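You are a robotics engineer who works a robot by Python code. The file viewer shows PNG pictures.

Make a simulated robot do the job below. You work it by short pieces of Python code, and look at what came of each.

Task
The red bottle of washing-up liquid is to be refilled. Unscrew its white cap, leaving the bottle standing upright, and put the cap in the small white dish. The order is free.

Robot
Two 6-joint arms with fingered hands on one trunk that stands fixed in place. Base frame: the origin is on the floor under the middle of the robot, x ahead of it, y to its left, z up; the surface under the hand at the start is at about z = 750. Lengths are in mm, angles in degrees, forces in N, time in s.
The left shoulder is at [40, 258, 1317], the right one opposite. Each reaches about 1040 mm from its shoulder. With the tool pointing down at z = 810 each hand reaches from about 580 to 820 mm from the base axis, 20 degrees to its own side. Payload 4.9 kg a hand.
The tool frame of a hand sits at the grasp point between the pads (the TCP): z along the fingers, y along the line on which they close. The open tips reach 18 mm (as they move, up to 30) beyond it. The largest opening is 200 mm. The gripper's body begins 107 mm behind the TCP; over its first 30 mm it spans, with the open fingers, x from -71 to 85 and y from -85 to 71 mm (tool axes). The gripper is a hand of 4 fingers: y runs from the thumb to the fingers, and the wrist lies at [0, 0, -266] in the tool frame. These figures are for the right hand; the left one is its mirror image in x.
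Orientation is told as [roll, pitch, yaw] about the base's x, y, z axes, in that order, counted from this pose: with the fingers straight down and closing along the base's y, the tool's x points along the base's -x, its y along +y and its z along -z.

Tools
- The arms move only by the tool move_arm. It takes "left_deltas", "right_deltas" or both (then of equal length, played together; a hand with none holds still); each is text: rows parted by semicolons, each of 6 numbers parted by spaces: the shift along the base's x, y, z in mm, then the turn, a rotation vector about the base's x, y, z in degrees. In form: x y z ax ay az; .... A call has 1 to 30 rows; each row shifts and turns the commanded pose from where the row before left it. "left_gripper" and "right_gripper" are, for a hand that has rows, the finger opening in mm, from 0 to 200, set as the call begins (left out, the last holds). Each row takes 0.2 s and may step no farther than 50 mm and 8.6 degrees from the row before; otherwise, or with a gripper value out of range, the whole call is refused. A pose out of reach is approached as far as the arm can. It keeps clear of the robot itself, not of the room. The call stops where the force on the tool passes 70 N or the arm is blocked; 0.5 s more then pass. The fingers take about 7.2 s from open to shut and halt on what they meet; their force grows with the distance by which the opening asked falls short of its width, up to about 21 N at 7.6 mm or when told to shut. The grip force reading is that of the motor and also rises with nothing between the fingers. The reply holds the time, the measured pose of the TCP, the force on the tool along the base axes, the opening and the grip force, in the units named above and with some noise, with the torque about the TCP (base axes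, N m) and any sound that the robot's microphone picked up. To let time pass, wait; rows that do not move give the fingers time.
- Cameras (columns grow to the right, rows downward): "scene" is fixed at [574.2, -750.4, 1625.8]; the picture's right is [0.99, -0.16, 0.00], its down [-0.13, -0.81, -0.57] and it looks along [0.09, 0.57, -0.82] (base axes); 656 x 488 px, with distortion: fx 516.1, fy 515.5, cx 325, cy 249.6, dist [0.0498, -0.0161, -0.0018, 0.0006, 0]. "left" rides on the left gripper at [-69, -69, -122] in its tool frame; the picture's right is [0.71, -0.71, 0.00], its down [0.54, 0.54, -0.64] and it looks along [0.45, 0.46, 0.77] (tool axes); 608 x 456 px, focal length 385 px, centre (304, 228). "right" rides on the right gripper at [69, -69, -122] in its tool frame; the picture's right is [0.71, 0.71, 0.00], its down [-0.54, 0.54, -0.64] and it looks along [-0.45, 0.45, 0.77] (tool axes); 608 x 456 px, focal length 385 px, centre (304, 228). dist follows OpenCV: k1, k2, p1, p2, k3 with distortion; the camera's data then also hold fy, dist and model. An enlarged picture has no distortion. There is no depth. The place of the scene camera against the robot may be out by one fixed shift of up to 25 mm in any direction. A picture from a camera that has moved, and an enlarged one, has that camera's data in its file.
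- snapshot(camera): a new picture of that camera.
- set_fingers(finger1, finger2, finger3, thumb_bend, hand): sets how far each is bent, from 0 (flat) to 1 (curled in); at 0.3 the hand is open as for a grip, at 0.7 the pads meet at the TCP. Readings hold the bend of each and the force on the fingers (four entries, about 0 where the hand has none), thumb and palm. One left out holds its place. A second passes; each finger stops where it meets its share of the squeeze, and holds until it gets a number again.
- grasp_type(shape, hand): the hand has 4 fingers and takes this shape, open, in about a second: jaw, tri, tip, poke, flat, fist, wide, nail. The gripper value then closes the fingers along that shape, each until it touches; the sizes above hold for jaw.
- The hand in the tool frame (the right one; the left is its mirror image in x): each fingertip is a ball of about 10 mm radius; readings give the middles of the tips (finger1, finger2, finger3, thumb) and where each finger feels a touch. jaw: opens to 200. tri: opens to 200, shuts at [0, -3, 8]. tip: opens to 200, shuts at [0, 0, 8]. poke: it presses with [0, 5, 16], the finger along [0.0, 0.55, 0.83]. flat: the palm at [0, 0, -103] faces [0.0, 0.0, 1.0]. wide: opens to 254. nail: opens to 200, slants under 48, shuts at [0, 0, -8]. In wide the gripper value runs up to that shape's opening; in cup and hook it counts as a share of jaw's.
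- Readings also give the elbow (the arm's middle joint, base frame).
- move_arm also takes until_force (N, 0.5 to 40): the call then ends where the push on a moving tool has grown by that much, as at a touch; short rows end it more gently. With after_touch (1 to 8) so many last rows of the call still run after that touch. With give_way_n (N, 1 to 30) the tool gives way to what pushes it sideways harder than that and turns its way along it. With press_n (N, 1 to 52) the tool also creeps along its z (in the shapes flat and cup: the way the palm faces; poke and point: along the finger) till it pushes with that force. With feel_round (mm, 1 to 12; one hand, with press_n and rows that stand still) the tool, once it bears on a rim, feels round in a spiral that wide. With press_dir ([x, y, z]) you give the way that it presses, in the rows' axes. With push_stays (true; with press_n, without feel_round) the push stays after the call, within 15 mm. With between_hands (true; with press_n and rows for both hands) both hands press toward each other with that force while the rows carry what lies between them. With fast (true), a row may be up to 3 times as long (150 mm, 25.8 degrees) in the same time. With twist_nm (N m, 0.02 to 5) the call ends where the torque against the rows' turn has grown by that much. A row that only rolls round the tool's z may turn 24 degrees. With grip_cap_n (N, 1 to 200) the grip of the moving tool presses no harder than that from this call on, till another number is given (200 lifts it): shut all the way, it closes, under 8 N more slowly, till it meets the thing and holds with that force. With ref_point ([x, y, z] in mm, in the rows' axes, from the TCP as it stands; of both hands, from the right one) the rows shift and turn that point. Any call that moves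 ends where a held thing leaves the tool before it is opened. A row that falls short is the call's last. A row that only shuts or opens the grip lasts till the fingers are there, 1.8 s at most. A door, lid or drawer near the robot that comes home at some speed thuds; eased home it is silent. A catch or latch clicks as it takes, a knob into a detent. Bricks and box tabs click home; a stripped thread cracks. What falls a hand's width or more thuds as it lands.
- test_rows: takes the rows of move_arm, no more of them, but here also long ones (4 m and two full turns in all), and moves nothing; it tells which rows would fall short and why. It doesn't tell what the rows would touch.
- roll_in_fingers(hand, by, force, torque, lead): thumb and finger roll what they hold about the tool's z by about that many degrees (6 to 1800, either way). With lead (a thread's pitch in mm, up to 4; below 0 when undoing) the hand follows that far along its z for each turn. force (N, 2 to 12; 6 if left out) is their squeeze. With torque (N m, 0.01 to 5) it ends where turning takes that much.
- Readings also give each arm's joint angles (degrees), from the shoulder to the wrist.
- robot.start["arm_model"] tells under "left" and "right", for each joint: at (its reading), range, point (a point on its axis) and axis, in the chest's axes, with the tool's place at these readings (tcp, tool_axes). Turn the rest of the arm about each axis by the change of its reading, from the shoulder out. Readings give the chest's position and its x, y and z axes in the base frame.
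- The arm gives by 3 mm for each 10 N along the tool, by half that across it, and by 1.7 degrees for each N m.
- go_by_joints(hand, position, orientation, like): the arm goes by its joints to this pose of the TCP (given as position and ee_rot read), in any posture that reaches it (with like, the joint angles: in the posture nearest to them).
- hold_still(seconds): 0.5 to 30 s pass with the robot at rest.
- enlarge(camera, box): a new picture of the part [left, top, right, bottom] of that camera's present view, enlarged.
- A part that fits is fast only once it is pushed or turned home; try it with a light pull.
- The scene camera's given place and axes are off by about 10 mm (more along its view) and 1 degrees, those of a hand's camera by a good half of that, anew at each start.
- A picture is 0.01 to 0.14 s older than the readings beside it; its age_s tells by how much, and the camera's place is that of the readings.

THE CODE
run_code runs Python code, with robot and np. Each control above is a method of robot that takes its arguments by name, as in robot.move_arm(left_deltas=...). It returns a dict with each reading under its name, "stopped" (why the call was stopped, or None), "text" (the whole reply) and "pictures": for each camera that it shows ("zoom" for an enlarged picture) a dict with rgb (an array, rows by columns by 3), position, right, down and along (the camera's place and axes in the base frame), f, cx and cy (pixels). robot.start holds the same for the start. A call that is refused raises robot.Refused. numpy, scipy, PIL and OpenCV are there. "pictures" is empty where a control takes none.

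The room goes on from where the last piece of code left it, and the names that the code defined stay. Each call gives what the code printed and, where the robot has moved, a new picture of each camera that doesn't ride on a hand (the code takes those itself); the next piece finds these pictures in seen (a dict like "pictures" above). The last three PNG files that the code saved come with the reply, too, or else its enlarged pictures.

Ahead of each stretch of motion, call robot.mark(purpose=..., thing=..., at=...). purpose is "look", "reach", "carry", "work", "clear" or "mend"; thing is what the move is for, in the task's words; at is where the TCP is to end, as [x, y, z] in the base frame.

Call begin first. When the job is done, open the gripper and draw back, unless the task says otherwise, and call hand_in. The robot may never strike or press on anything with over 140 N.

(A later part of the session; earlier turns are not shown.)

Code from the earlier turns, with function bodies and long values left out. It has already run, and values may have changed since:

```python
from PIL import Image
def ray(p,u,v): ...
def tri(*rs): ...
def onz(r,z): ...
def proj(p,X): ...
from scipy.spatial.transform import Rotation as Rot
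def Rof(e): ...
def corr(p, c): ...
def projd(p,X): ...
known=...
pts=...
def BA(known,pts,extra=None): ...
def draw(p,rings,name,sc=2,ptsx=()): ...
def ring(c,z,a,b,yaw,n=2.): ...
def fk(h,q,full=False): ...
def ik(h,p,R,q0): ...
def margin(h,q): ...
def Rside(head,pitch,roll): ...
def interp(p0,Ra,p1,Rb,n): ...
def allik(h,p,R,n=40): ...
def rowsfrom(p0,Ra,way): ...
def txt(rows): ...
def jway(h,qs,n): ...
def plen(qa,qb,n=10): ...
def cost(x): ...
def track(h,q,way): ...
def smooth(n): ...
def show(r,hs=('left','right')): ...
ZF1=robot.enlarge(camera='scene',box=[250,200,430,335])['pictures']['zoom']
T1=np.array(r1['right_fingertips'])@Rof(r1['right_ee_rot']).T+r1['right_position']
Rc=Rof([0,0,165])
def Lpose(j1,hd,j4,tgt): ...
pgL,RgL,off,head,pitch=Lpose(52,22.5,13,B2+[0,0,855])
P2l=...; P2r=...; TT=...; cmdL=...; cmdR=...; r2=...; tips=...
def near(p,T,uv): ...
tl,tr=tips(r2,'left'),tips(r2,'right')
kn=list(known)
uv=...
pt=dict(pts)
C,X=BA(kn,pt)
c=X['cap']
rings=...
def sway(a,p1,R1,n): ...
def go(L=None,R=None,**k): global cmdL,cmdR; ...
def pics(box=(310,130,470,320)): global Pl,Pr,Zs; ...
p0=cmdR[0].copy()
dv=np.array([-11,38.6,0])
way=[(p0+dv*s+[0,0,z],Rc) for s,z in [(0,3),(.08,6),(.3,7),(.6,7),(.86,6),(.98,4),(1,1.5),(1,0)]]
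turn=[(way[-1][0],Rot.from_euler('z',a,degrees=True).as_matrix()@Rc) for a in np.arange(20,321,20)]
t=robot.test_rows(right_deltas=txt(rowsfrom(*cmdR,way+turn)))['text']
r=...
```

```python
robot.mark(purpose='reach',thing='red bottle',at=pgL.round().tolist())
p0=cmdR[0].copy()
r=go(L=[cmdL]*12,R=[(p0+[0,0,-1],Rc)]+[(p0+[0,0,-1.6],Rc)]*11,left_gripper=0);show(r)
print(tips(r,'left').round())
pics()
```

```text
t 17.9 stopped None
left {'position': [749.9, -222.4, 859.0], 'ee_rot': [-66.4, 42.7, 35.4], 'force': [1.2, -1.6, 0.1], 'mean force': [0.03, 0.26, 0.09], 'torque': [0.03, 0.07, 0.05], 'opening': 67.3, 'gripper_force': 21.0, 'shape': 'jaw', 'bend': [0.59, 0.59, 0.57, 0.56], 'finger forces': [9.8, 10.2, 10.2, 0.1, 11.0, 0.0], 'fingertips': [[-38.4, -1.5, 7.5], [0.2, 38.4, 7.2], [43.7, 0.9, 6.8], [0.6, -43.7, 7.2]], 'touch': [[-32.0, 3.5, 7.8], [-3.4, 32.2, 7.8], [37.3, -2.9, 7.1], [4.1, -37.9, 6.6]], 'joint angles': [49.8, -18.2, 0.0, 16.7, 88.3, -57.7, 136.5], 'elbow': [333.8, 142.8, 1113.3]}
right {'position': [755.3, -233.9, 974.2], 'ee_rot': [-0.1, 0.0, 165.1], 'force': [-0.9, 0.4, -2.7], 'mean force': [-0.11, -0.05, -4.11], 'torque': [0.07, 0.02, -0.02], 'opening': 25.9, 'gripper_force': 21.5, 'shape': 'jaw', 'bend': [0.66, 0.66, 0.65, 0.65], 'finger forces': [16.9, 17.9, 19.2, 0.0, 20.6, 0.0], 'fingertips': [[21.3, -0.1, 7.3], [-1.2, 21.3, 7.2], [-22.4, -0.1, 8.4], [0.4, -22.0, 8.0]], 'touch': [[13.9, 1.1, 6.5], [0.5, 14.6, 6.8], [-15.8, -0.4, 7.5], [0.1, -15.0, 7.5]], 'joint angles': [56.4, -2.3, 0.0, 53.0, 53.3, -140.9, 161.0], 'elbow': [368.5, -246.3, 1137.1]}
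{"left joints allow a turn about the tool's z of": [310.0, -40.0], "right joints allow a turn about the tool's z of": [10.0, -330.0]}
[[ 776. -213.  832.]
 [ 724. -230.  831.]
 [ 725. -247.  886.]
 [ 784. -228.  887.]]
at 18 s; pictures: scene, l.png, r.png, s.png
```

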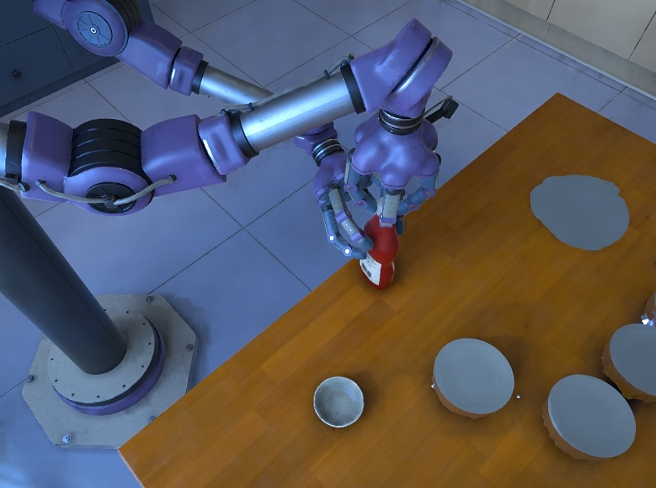

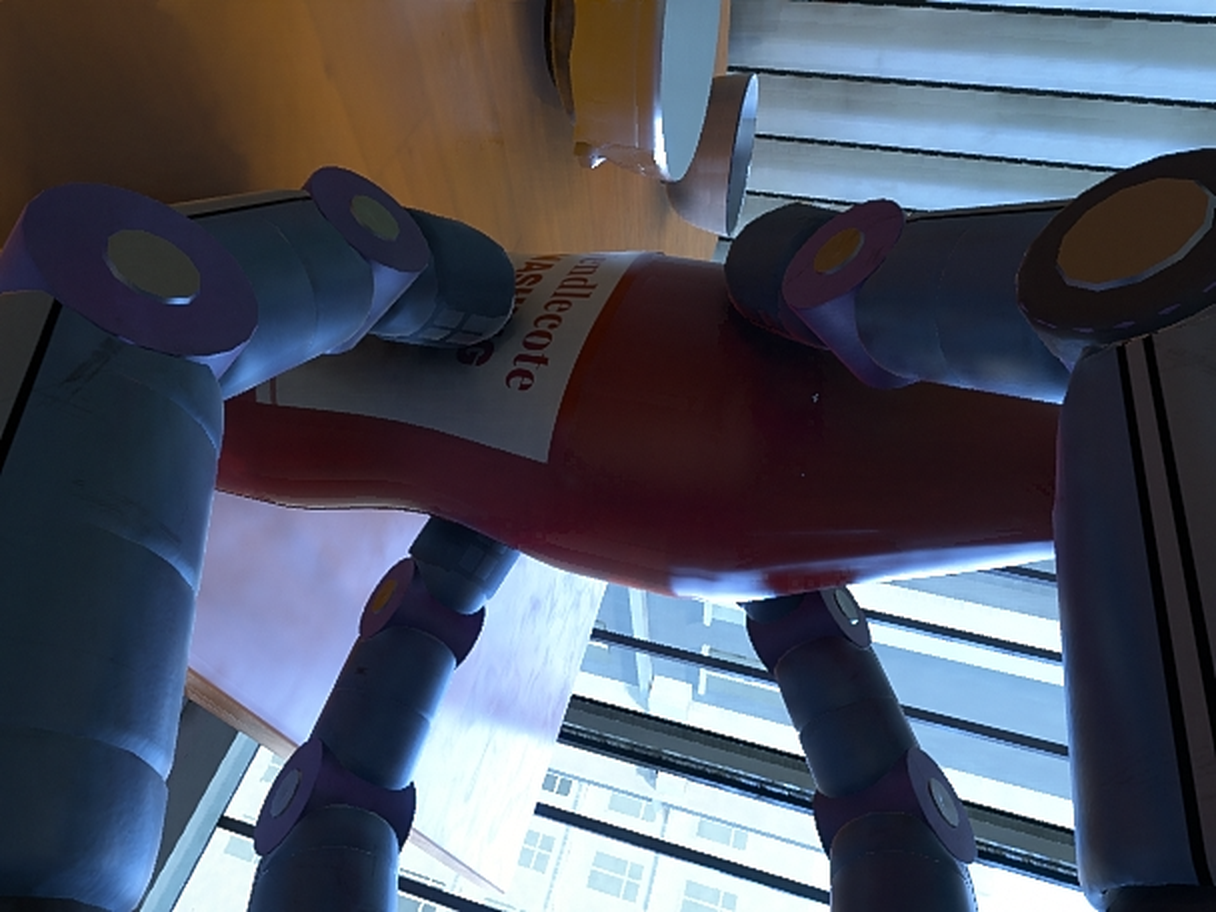

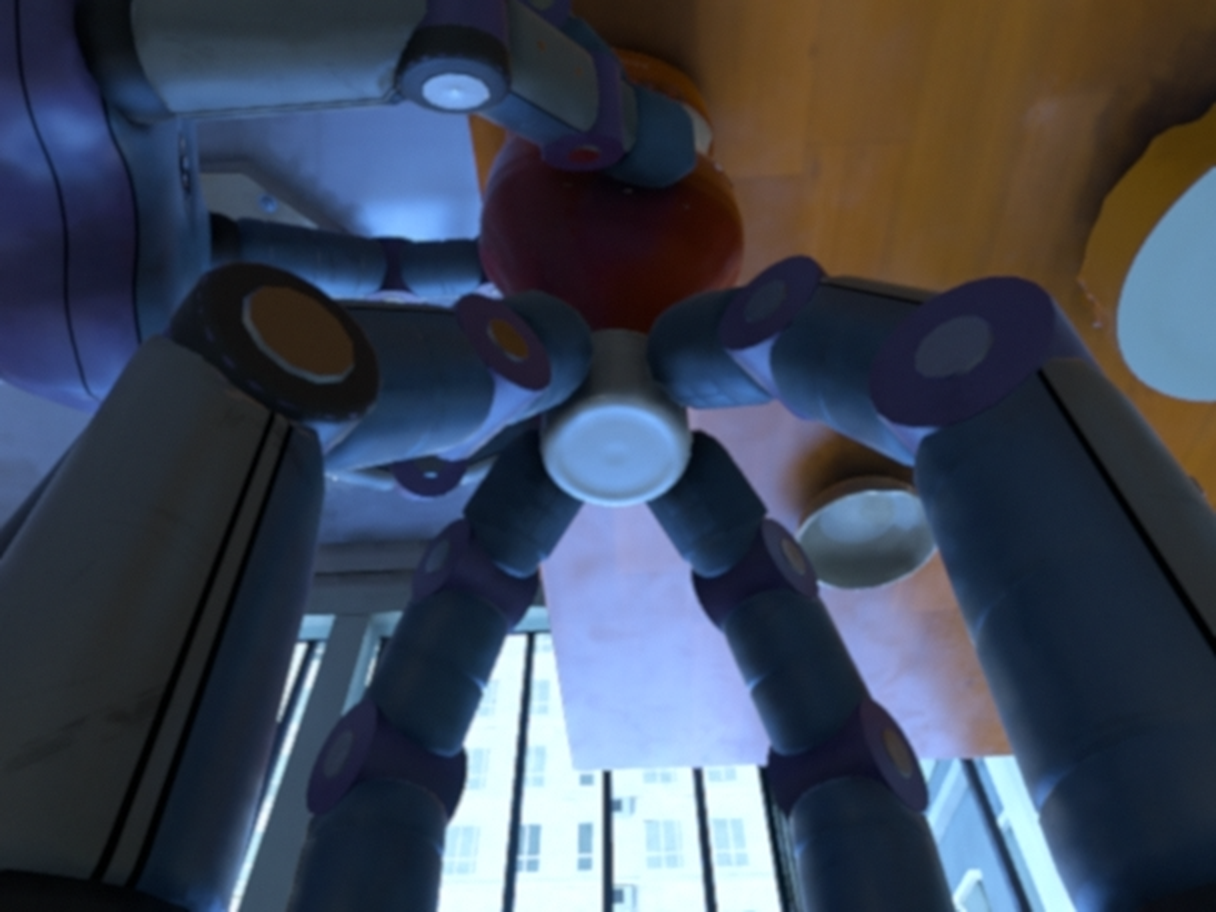

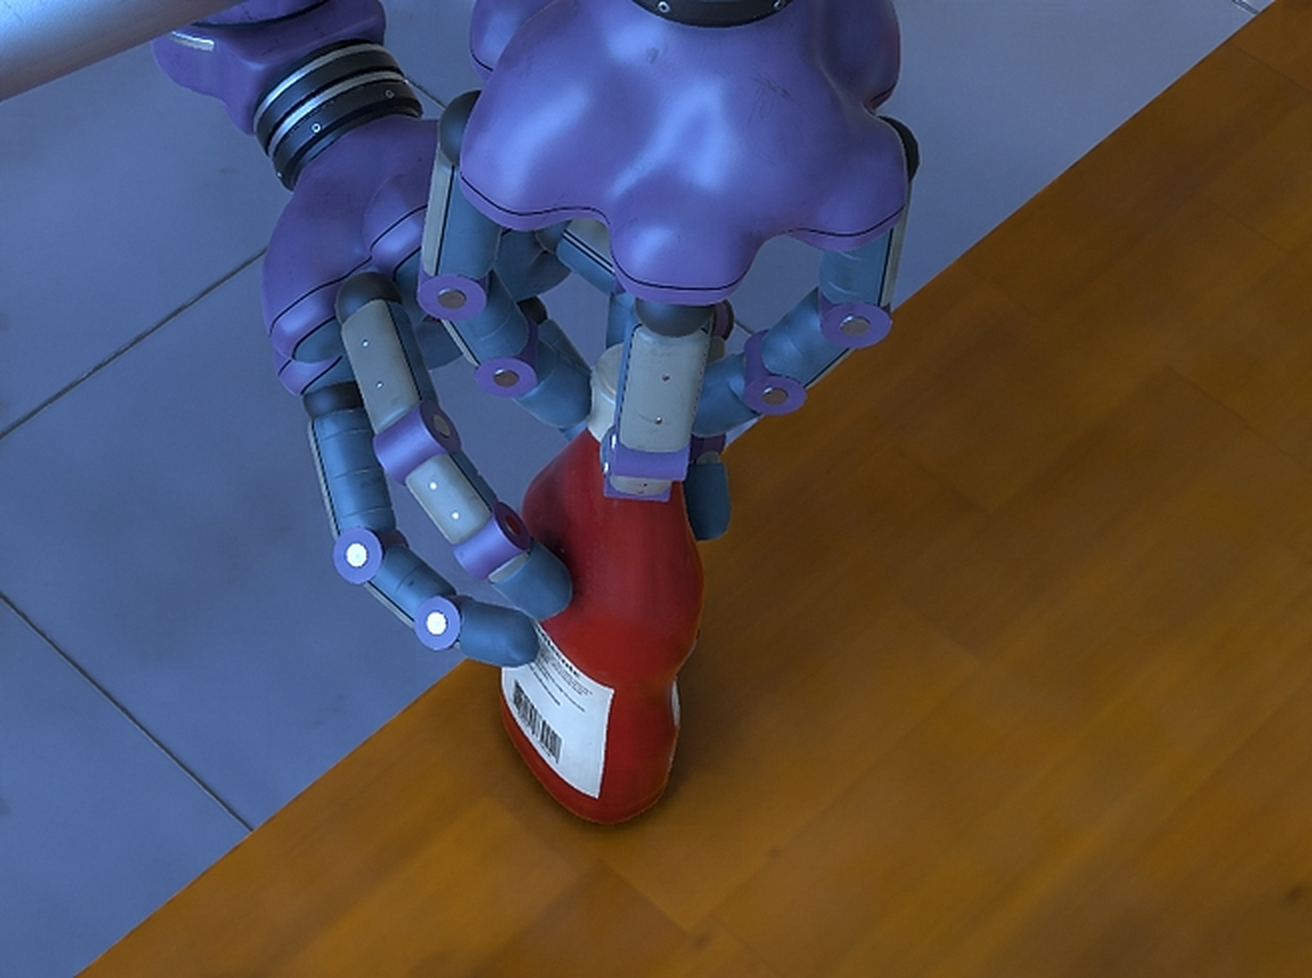

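```python
robot.mark(purpose='work',thing='white cap',at=cmdR[0].round().tolist())
def turnway(angs,lead=0):
    p0,R0_=cmdR
    return [(p0+[0,0,lead*a/360],Rot.from_euler('z',a,degrees=True).as_matrix()@R0_) for a in angs]
Pl0,Pr0=Pl,Pr
ZC0=robot.enlarge(camera='right',box=[240,155,380,260])['pictures']['zoom']
r=go(R=turnway([4,10,18,28,40,50]),twist_nm=1.0);show(r)
pics()
ZC1=robot.enlarge(camera='right',box=[240,155,380,260])['pictures']['zoom']
Image.fromarray(np.hstack([ZC0['rgb'],ZC1['rgb']])).save('r.png')
```

```text
t 19.6 stopped None
left {'position': [750.1, -222.8, 859.1], 'ee_rot': [-66.1, 42.8, 35.6], 'force': [1.4, -1.5, 1.0], 'torque': [0.09, 0.13, 0.04], 'opening': 67.2, 'gripper_force': 20.8, 'shape': 'jaw', 'bend': [0.6, 0.59, 0.57, 0.56], 'finger forces': [17.6, 18.0, 17.5, 0.0, 18.6, 0.0], 'fingertips': [[-36.9, -0.5, 7.0], [1.3, 38.3, 6.6], [43.7, 0.9, 6.8], [0.1, -42.7, 6.4]], 'touch': [[-32.1, 2.3, 7.0], [-2.1, 32.8, 7.1], [37.7, -1.8, 7.0], [3.8, -36.8, 6.8]], 'joint angles': [49.9, -18.3, 0.0, 16.5, 88.2, -57.5, 136.7], 'elbow': [330.5, 140.9, 1114.0]}
right {'position': [756.1, -233.3, 973.0], 'ee_rot': [0.1, 0.3, -145.0], 'force': [-2.0, 1.1, -3.7], 'torque': [0.08, 0.0, -0.02], 'opening': 26.4, 'gripper_force': 20.8, 'shape': 'jaw', 'bend': [0.66, 0.66, 0.66, 0.65], 'finger forces': [19.4, 17.3, 18.5, 0.0, 22.0, 0.1], 'fingertips': [[21.5, -2.2, 8.3], [0.8, 20.5, 7.9], [-22.2, 1.2, 7.5], [0.4, -22.0, 8.0]], 'touch': [[15.0, 0.2, 6.7], [0.7, 15.5, 7.0], [-15.1, 0.3, 6.6], [0.2, -15.0, 8.4]], 'joint angles': [56.2, -2.2, 0.0, 53.4, 53.2, -140.8, 110.9], 'elbow': [368.0, -243.0, 1139.4]}
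{"right joints allow a turn about the tool's z of": [60.0, -280.0]}
at 20 s; pictures: scene, l.png, s.png, r.png
```

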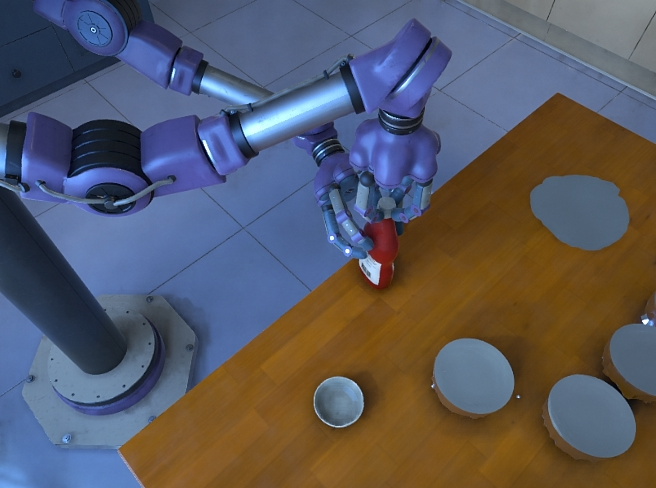

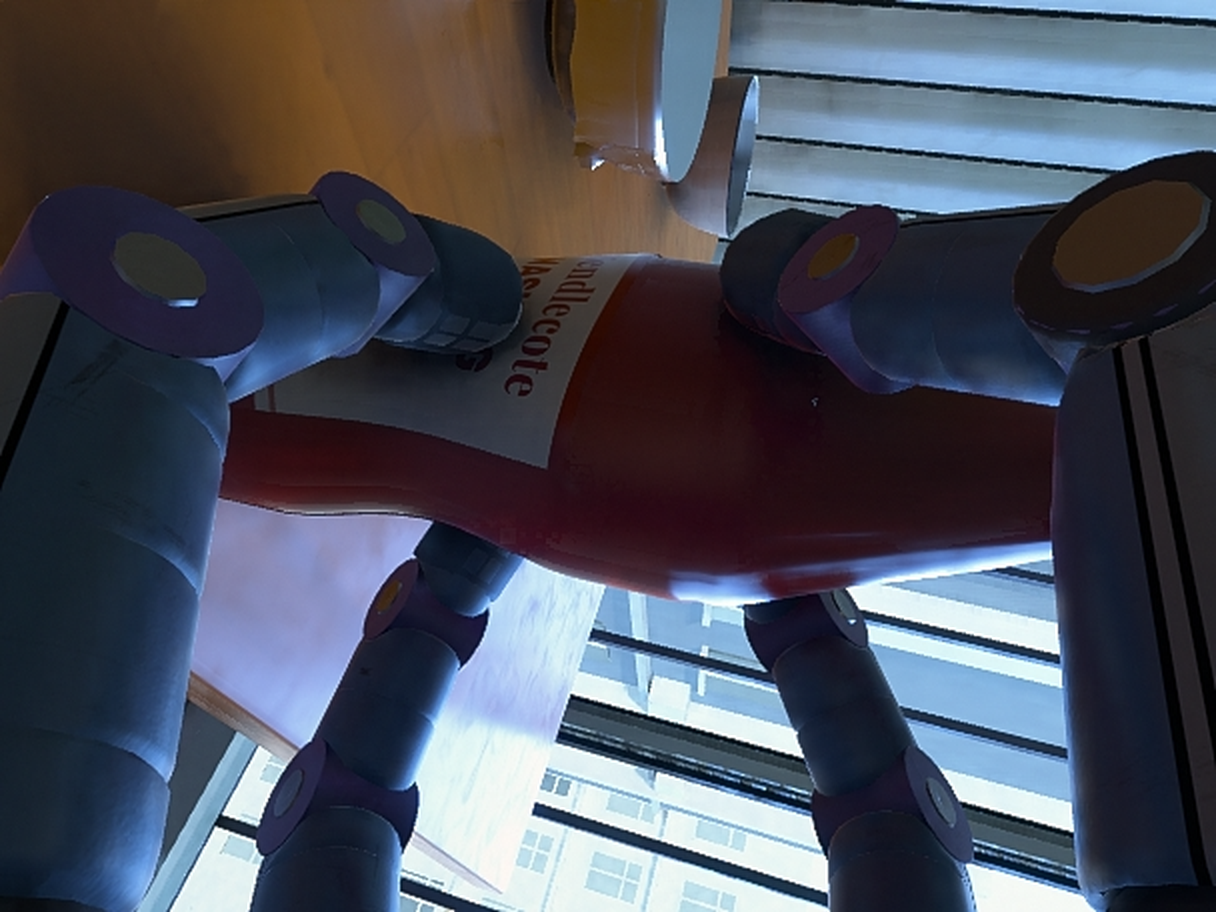

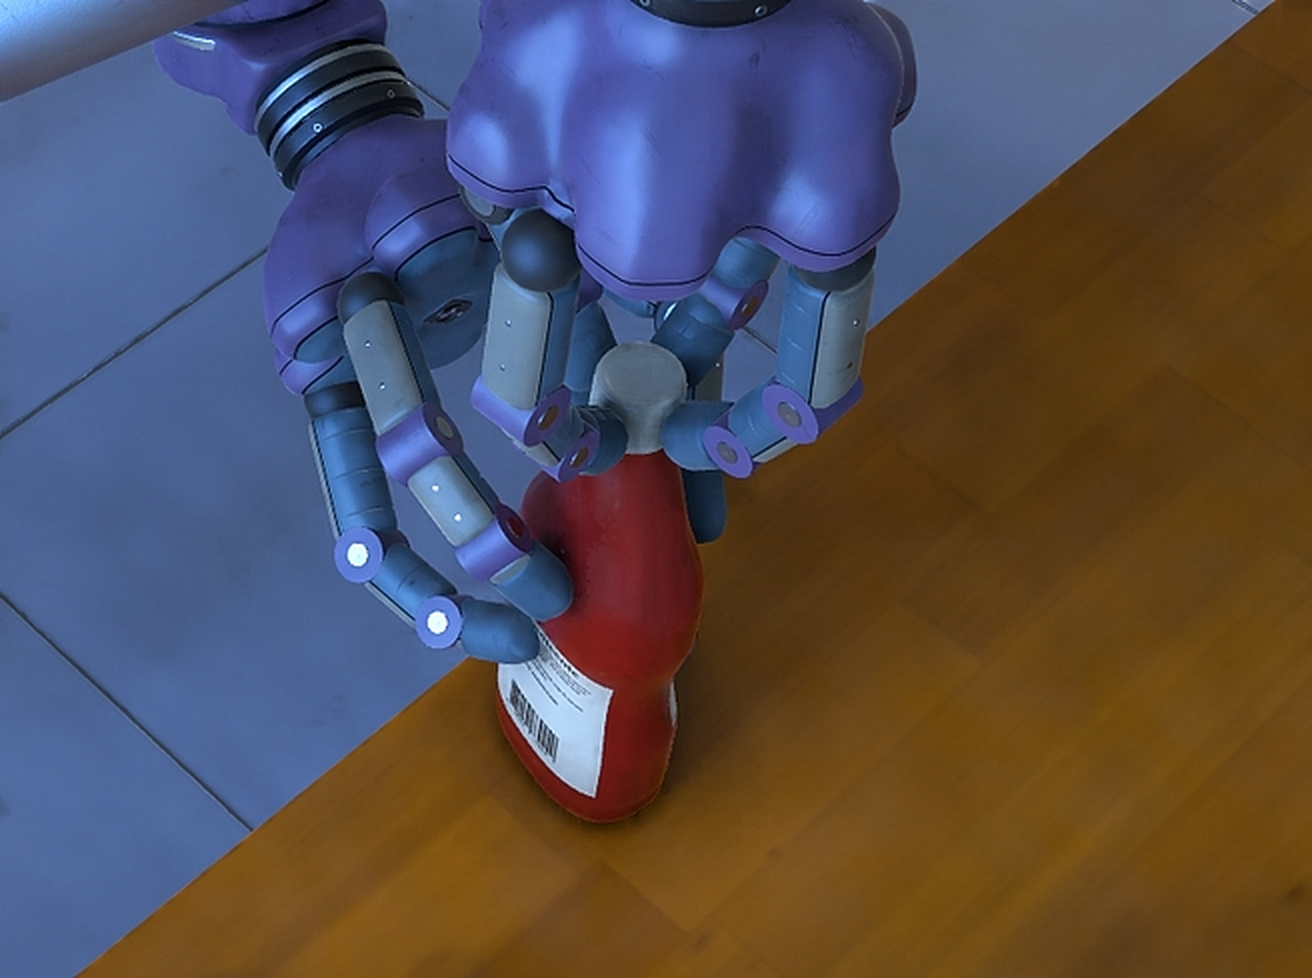

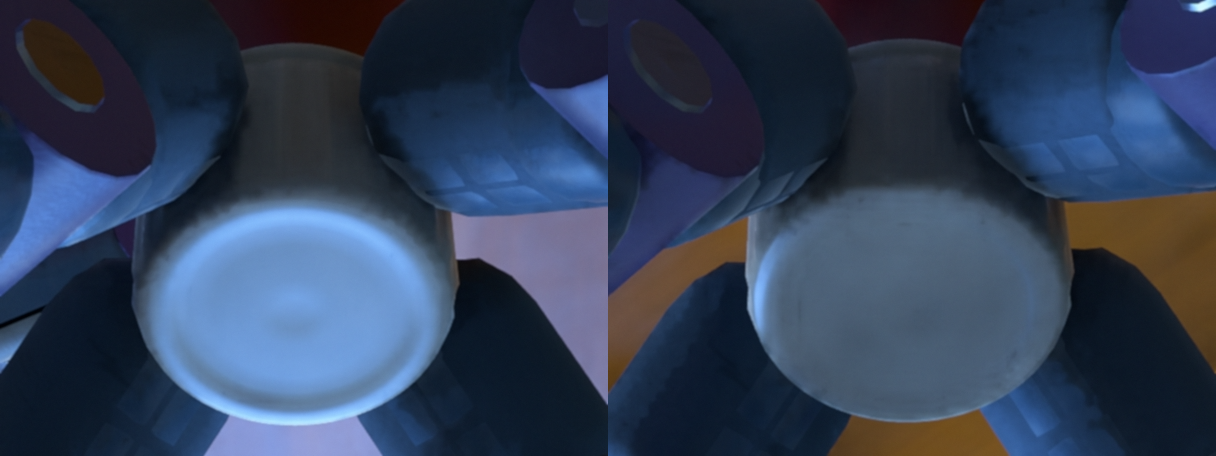

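```python
r=go(R=turnway([12,32,55,78,101,124,147,170,193,216,239,261,275],lead=2.5),twist_nm=0.6);show(r)
pics()
```

```text
t 22.9 stopped None
left {'position': [749.7, -222.7, 859.1], 'ee_rot': [-66.2, 42.8, 35.5], 'force': [1.4, -0.1, 0.4], 'torque': [0.13, 0.14, 0.02], 'opening': 67.6, 'gripper_force': 21.0, 'shape': 'jaw', 'bend': [0.59, 0.59, 0.57, 0.56], 'finger forces': [21.0, 21.5, 19.3, 0.0, 19.8, 0.0], 'fingertips': [[-36.9, -0.5, 7.0], [0.9, 38.0, 6.7], [43.7, 0.9, 6.8], [0.1, -42.7, 6.4]], 'touch': [[-31.7, 3.0, 6.7], [-2.9, 33.8, 6.9], [37.1, -3.6, 6.4], [3.7, -36.0, 6.4]], 'joint angles': [49.9, -18.3, 0.0, 16.6, 88.1, -57.6, 136.8], 'elbow': [330.5, 140.9, 1114.0]}
right {'position': [755.5, -233.0, 977.2], 'ee_rot': [0.4, 0.1, 130.3], 'force': [-1.2, 1.6, -0.4], 'torque': [0.02, -0.01, 0.02], 'opening': 26.3, 'gripper_force': 20.5, 'shape': 'jaw', 'bend': [0.66, 0.66, 0.65, 0.65], 'finger forces': [18.7, 18.6, 21.3, 0.0, 21.2, 0.0], 'fingertips': [[20.5, -1.3, 6.7], [-0.4, 20.9, 6.9], [-21.3, -0.5, 7.4], [0.4, -22.0, 8.0]], 'touch': [[14.8, 1.8, 7.4], [-0.5, 15.3, 6.6], [-16.7, -1.0, 7.6], [0.5, -15.5, 7.6]], 'joint angles': [57.0, -2.3, 0.0, 52.5, 53.6, -141.7, -163.7], 'elbow': [373.1, -242.6, 1140.6]}
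{"right joints allow a turn about the tool's z of": [330.0, 0.0]}
at 23 s; pictures: scene, l.png, r.png, s.png
```

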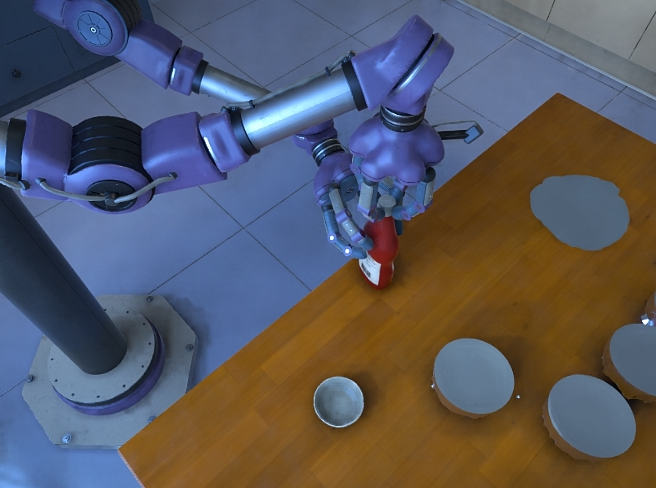

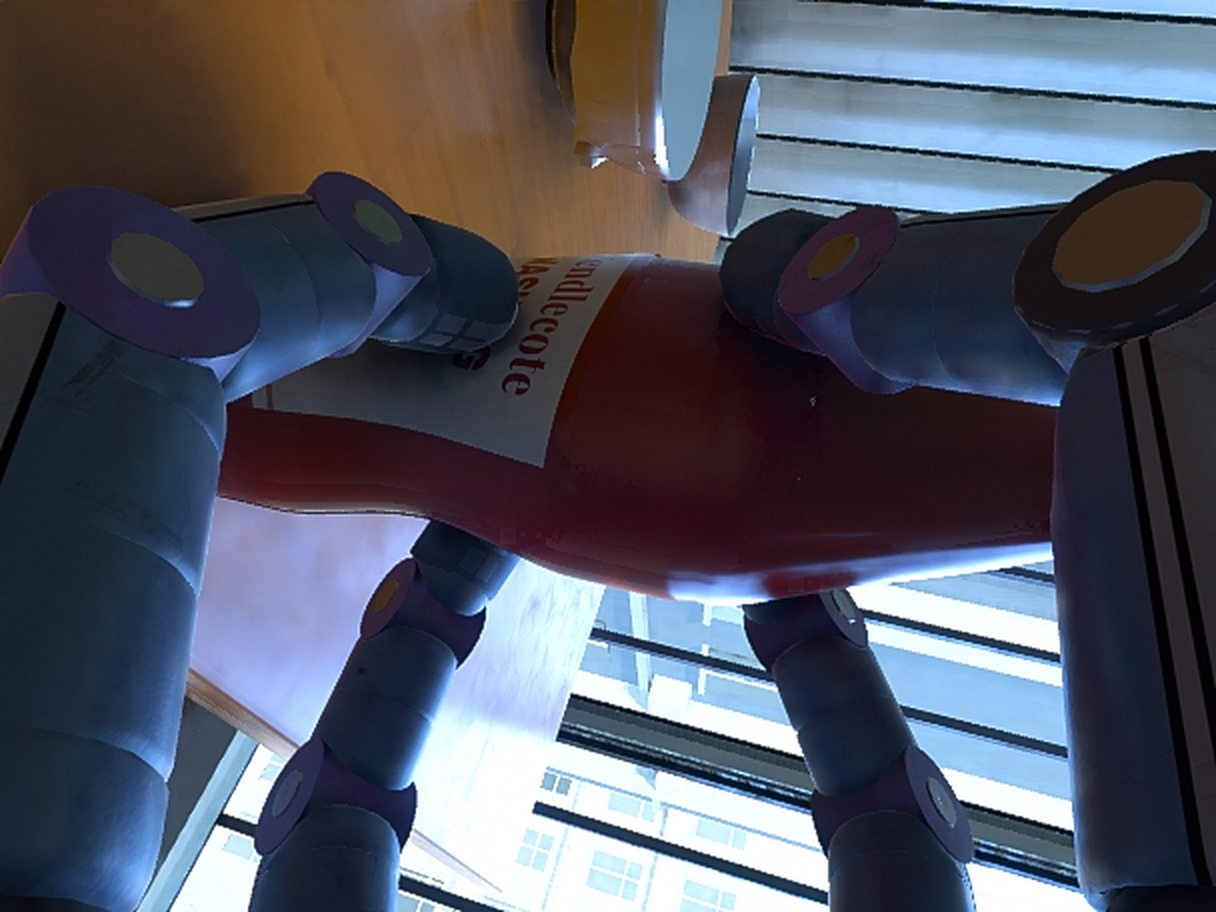

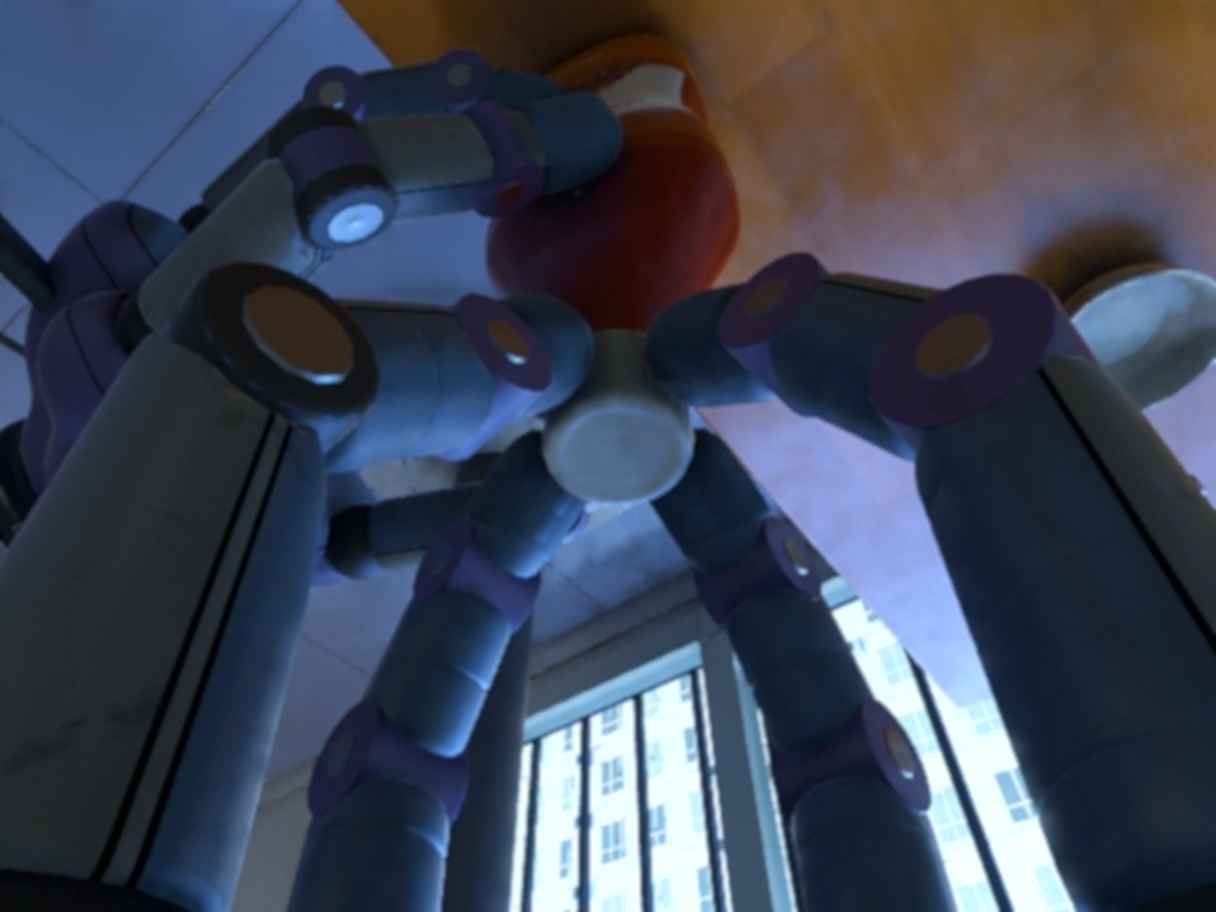

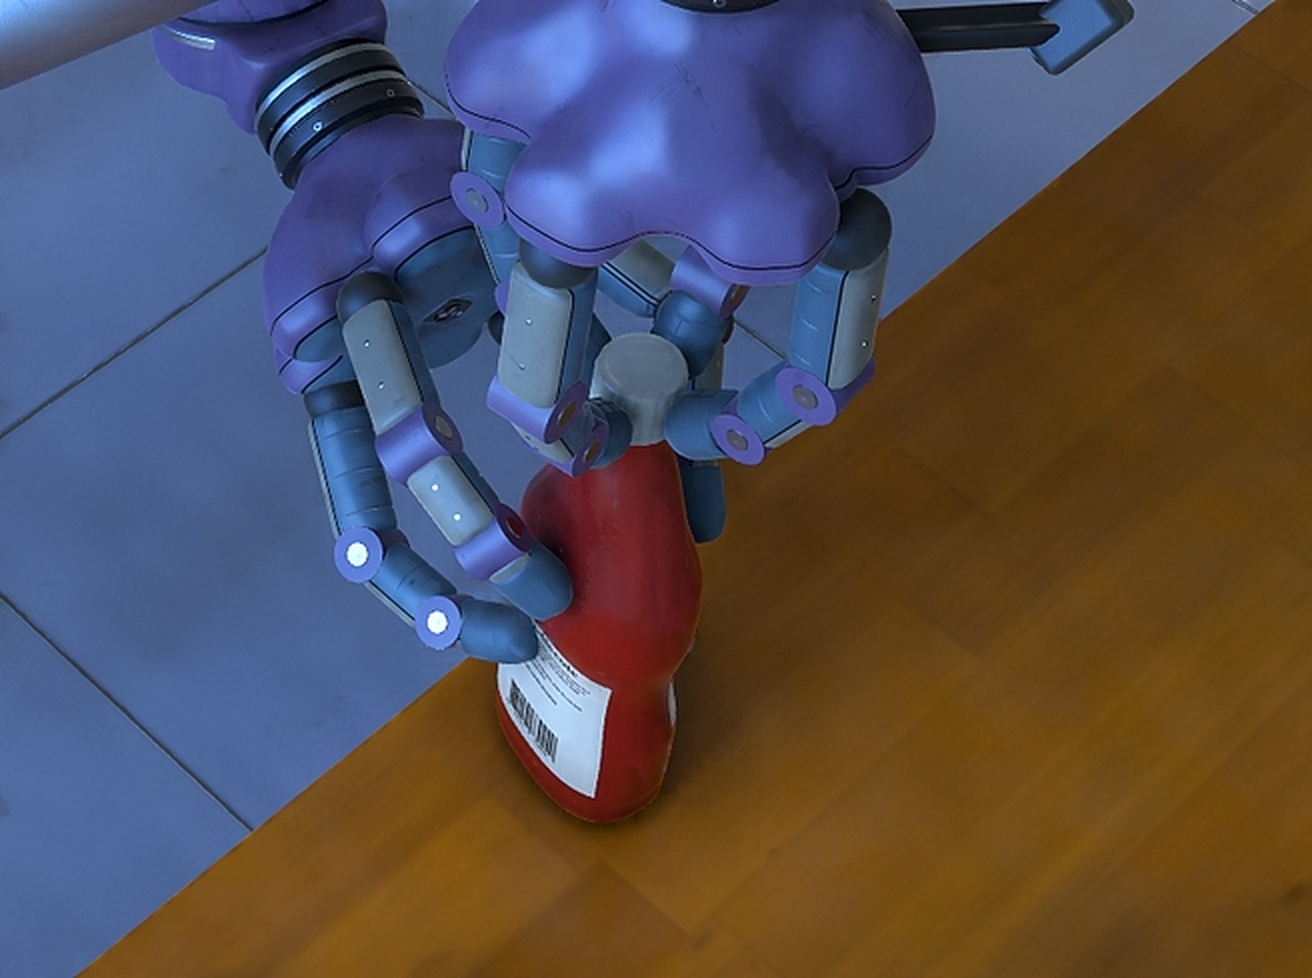

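```python
pT=cmdR[0].copy();RT=cmdR[1].copy();print(pT)
robot.mark(purpose='work',thing='white cap',at=(pT+[0,0,6]).round().tolist())
r=go(R=[(pT+[0,0,z],RT) for z in [1,2,3,4,5,6]],until_force=3);show(r)
pics()
```

```text
[ 755.3        -233.2         975.30972222]
t 24.4 stopped None
left {'position': [749.9, -222.7, 859.2], 'ee_rot': [-66.2, 42.7, 35.5], 'force': [1.1, -0.8, 0.4], 'torque': [0.09, 0.08, 0.03], 'opening': 67.9, 'gripper_force': 21.1, 'shape': 'jaw', 'bend': [0.59, 0.59, 0.57, 0.56], 'finger forces': [21.8, 21.5, 20.2, 0.0, 20.0, 0.0], 'fingertips': [[-37.7, -0.3, 7.3], [0.9, 38.0, 6.7], [43.7, 0.9, 6.8], [-0.4, -42.3, 7.6]], 'touch': [[-31.9, 3.0, 7.6], [-3.5, 33.1, 7.7], [36.4, -3.2, 7.2], [4.6, -37.1, 7.4]], 'joint angles': [49.9, -18.3, 0.0, 16.6, 88.2, -57.6, 136.7], 'elbow': [330.5, 140.9, 1114.0]}
right {'position': [755.2, -232.7, 983.0], 'ee_rot': [0.3, 0.0, 130.0], 'force': [-1.4, 0.4, -0.3], 'torque': [-0.02, -0.01, 0.01], 'opening': 26.1, 'gripper_force': 20.9, 'shape': 'jaw', 'bend': [0.66, 0.66, 0.65, 0.65], 'finger forces': [18.5, 18.4, 21.1, 0.1, 21.1, 0.0], 'fingertips': [[21.8, 0.4, 6.5], [-0.4, 20.9, 6.9], [-21.3, -0.5, 7.4], [0.4, -22.0, 8.0]], 'touch': [[14.7, 0.6, 7.1], [-0.4, 15.1, 7.1], [-16.2, -0.6, 8.4], [0.1, -13.7, 8.2]], 'joint angles': [57.3, -2.3, 0.0, 52.6, 54.4, -142.6, -162.8], 'elbow': [374.3, -244.0, 1144.0]}
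{"right joints allow a turn about the tool's z of": [330.0, -10.0]}
at 24 s; pictures: scene, l.png, r.png, s.png
```

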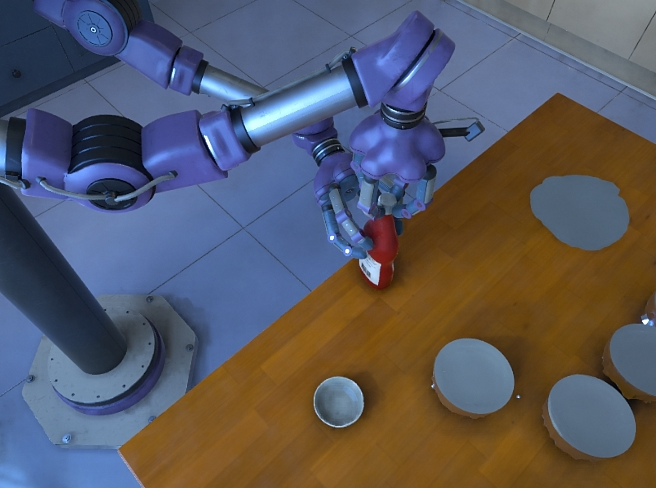

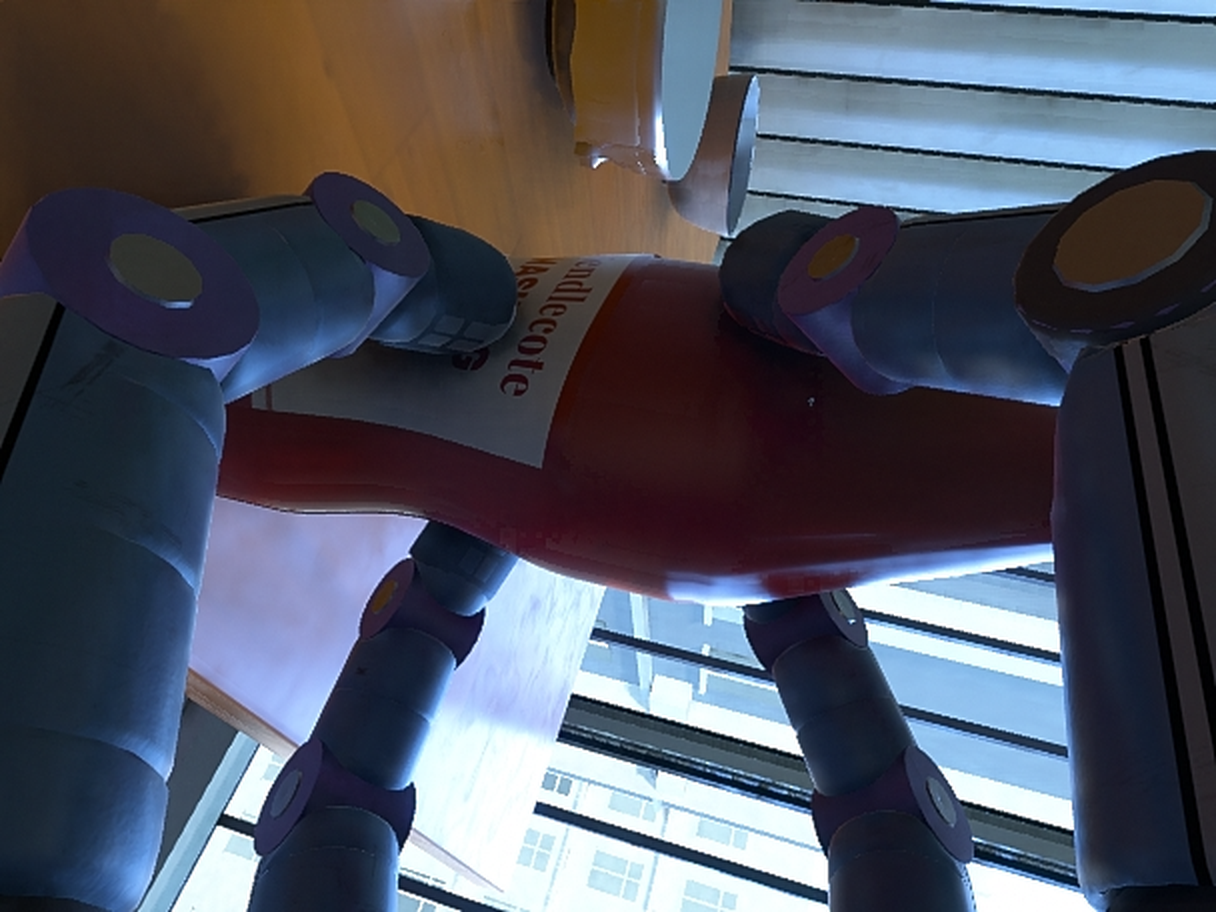

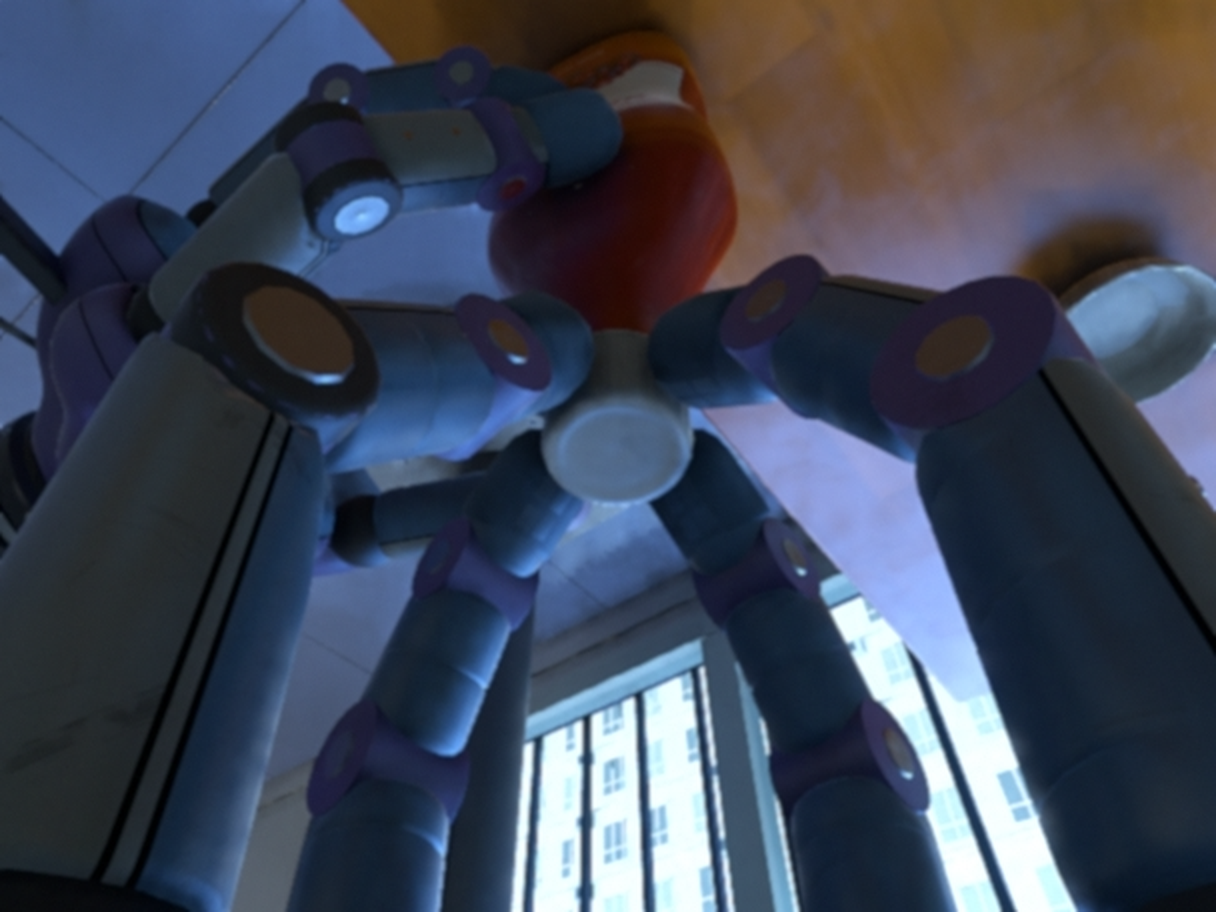

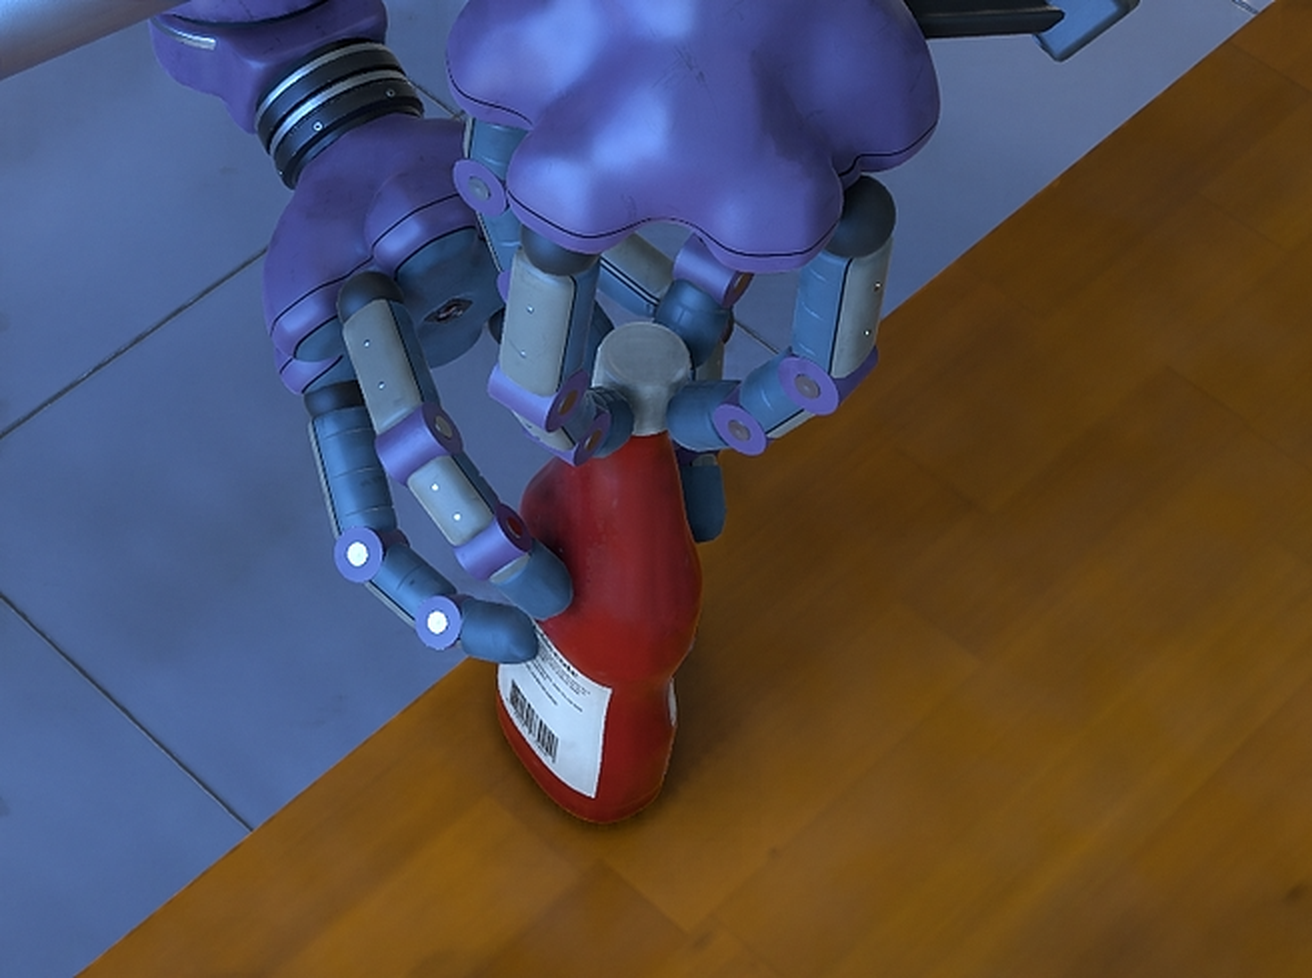

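```python
from scipy.interpolate import CubicSpline
D=X['dish'].copy();p0=cmdR[0].copy();R0_=cmdR[1].copy()
way=[(p0+[0,0,z],R0_) for z in [4,12,23,35]]
a=p0+[0,0,35];e_=np.array([D[0],D[1],828.]);b=a+[-5,-12,22];c_=e_+[0,0,170]
for s in smooth(16):
    way.append(((1-s)**3*a+3*(1-s)**2*s*b+3*(1-s)*s*s*c_+s**3*e_,Rot.from_euler('z',-40*s,degrees=True).as_matrix()@R0_))
rows=rowsfrom(*cmdR,way);print(np.linalg.norm(rows[:,:3],axis=1).round())
print(track('right',r['right_joint angles'],way)[3::2].round())
t=robot.test_rows(right_deltas=txt(rowsfrom(*cmdR,way+[(e_-[0,0,42],way[-1][1])])))['text'];print(t)
if t.startswith('every row') and np.linalg.norm(rows[:,:3],axis=1).max()<50:
    robot.mark(purpose='carry',thing='white cap',at=[round(D[0]),round(D[1]),790])
    r=go(R=way);show(r)
    pics((270,180,450,450))
    draw(corr(Pr,C['r']),[ring(D,D[2],42,42,0),ring(D,756,21,21,0)],'r.png')
```

```text
[ 4.  8. 11. 12.  4.  7. 11. 16. 22. 26. 30. 33. 34. 34. 32. 30. 28. 26.
 23. 20.]
[[  59.   -2.    0.   54.   60. -150. -157.    0.]
 [  59.   -2.    0.   56.   63. -152. -152.    0.]
 [  56.    1.    0.   60.   70. -159. -143.    0.]
 [  52.    5.    0.   66.   81. -168. -131.    0.]
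 [  47.   11.    0.   72.   91. -172. -122.    0.]
 [  41.   18.    0.   75.   87. -161. -127.    0.]
 [  36.   23.    0.   75.   80. -148. -134.    0.]
 [  33.   25.    0.   73.   73. -136. -140.    0.]
 [  31.   24.    0.   70.   67. -128. -143.    0.]]
right hand would fall short: row 10, 11 (row 10: joint 5 at its end (1 is at the shoulder); short by 9.0 mm and 1.0 degrees; another posture of the arm reaches the last pose)
right fingertips at the last pose, as now bent (base frame): [[632.0, -502.0, 778.0], [611.0, -481.0, 779.0], [632.0, -459.0, 777.0], [654.0, -481.0, 777.0]]
at 24 s; pictures: scene
```

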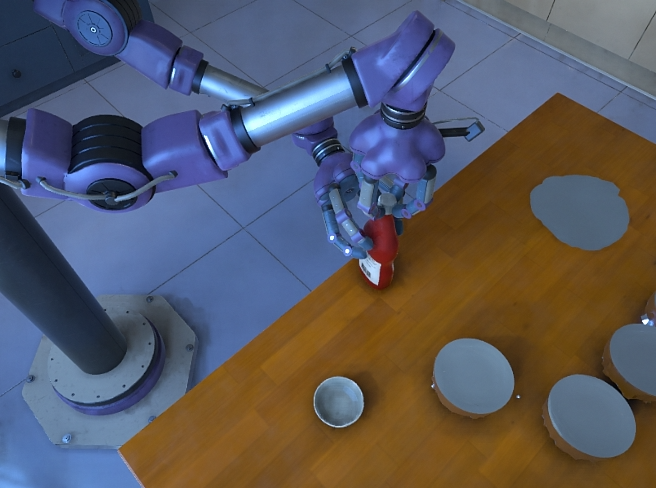

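```python
way=[(p0+[0,0,z],R0_) for z in [4,12,22,32]]
a=p0+[0,0,32];b=a+[0,-45,22];c_=e_+[30,15,120]
for u in np.linspace(0,1,15)[1:]:
    s=.7*u+.3*(3*u*u-2*u**3)
    way.append(((1-s)**3*a+3*(1-s)**2*s*b+3*(1-s)*s*s*c_+s**3*e_,Rot.from_euler('z',-40*s,degrees=True).as_matrix()@R0_))
rows=rowsfrom(*cmdR,way);print(np.linalg.norm(rows[:,:3],axis=1).round())
cl=[(round(np.linalg.norm(w[0][:2]-p0[:2])),round(w[0][2])) for w in way];print(cl)
tk=track('right',r['right_joint angles'],way);print(tk[:,5].round())
t=robot.test_rows(right_deltas=txt(rowsfrom(*cmdR,way+[(e_-[0,0,42],way[-1][1])])))['text'];print(t)
if t.startswith('every row') and np.linalg.norm(rows[:,:3],axis=1).max()<50 and all(z>1003 for d,z in cl if 2<d<55):
    robot.mark(purpose='carry',thing='white cap',at=[round(D[0]),round(D[1]),790])
    r=go(R=way);show(r)
    pics((270,180,450,450))
    draw(corr(Pr,C['r']),[ring(D,D[2],42,42,0),ring(D,756,21,21,0)],'r.png')
```

```text
[ 4.  8. 10. 10.  9. 13. 18. 23. 27. 31. 34. 35. 34. 33. 30. 27. 24. 20.]
[(0, 985), (0, 993), (0, 1003), (0, 1013), (9, 1016), (21, 1017), (39, 1015), (61, 1010), (86, 1001), (115, 989), (144, 974), (174, 956), (201, 935), (225, 913), (245, 891), (261, 869), (271, 847), (277, 828)]
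[-143. -145. -147. -149. -150. -151. -153. -155. -157. -157. -156. -153.
 -149. -144. -140. -135. -131. -128.]
every row is in reach
right fingertips at the last pose, as now bent (base frame): [[632.0, -502.0, 778.0], [611.0, -481.0, 778.0], [632.0, -459.0, 777.0], [654.0, -481.0, 777.0]]
t 28.4 stopped None
left {'position': [749.9, -222.4, 859.3], 'ee_rot': [-66.2, 42.7, 35.4], 'force': [-0.7, 0.4, 0.7], 'torque': [0.05, 0.08, 0.0], 'opening': 67.9, 'gripper_force': 20.5, 'shape': 'jaw', 'bend': [0.59, 0.59, 0.57, 0.56], 'finger forces': [22.9, 24.0, 20.6, 0.1, 20.2, 0.0], 'fingertips': [[-37.7, -0.3, 7.3], [0.9, 38.0, 6.7], [43.7, 0.9, 6.8], [-0.4, -42.3, 7.6]], 'touch': [[-31.9, 4.3, 8.0], [-2.5, 32.8, 6.8], [37.4, -3.5, 6.7], [4.1, -36.4, 6.8]], 'joint angles': [49.8, -18.3, 0.0, 16.8, 88.1, -57.6, 136.8], 'elbow': [332.2, 141.7, 1113.2]}
right {'position': [633.2, -479.7, 830.3], 'ee_rot': [0.1, -0.2, 90.2], 'force': [-0.4, -0.3, 0.0], 'torque': [-0.04, 0.0, 0.02], 'opening': 26.2, 'gripper_force': 20.9, 'shape': 'jaw', 'bend': [0.66, 0.66, 0.65, 0.65], 'finger forces': [18.7, 18.2, 20.8, 0.1, 21.7, 0.0], 'fingertips': [[21.8, 0.4, 6.5], [-0.4, 20.9, 6.9], [-21.3, -0.5, 7.4], [0.4, -22.0, 8.0]], 'touch': [[15.6, 2.1, 7.4], [0.1, 14.6, 6.5], [-16.5, -1.0, 7.5], [-1.2, -14.6, 8.2]], 'joint angles': [31.3, 24.2, 0.0, 69.3, 66.8, -128.0, -142.9], 'elbow': [246.1, -413.2, 1043.6]}
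{"right joints allow a turn about the tool's z of": [310.0, -30.0]}
at 28 s; pictures: scene, l.png, s.png, r.png
```

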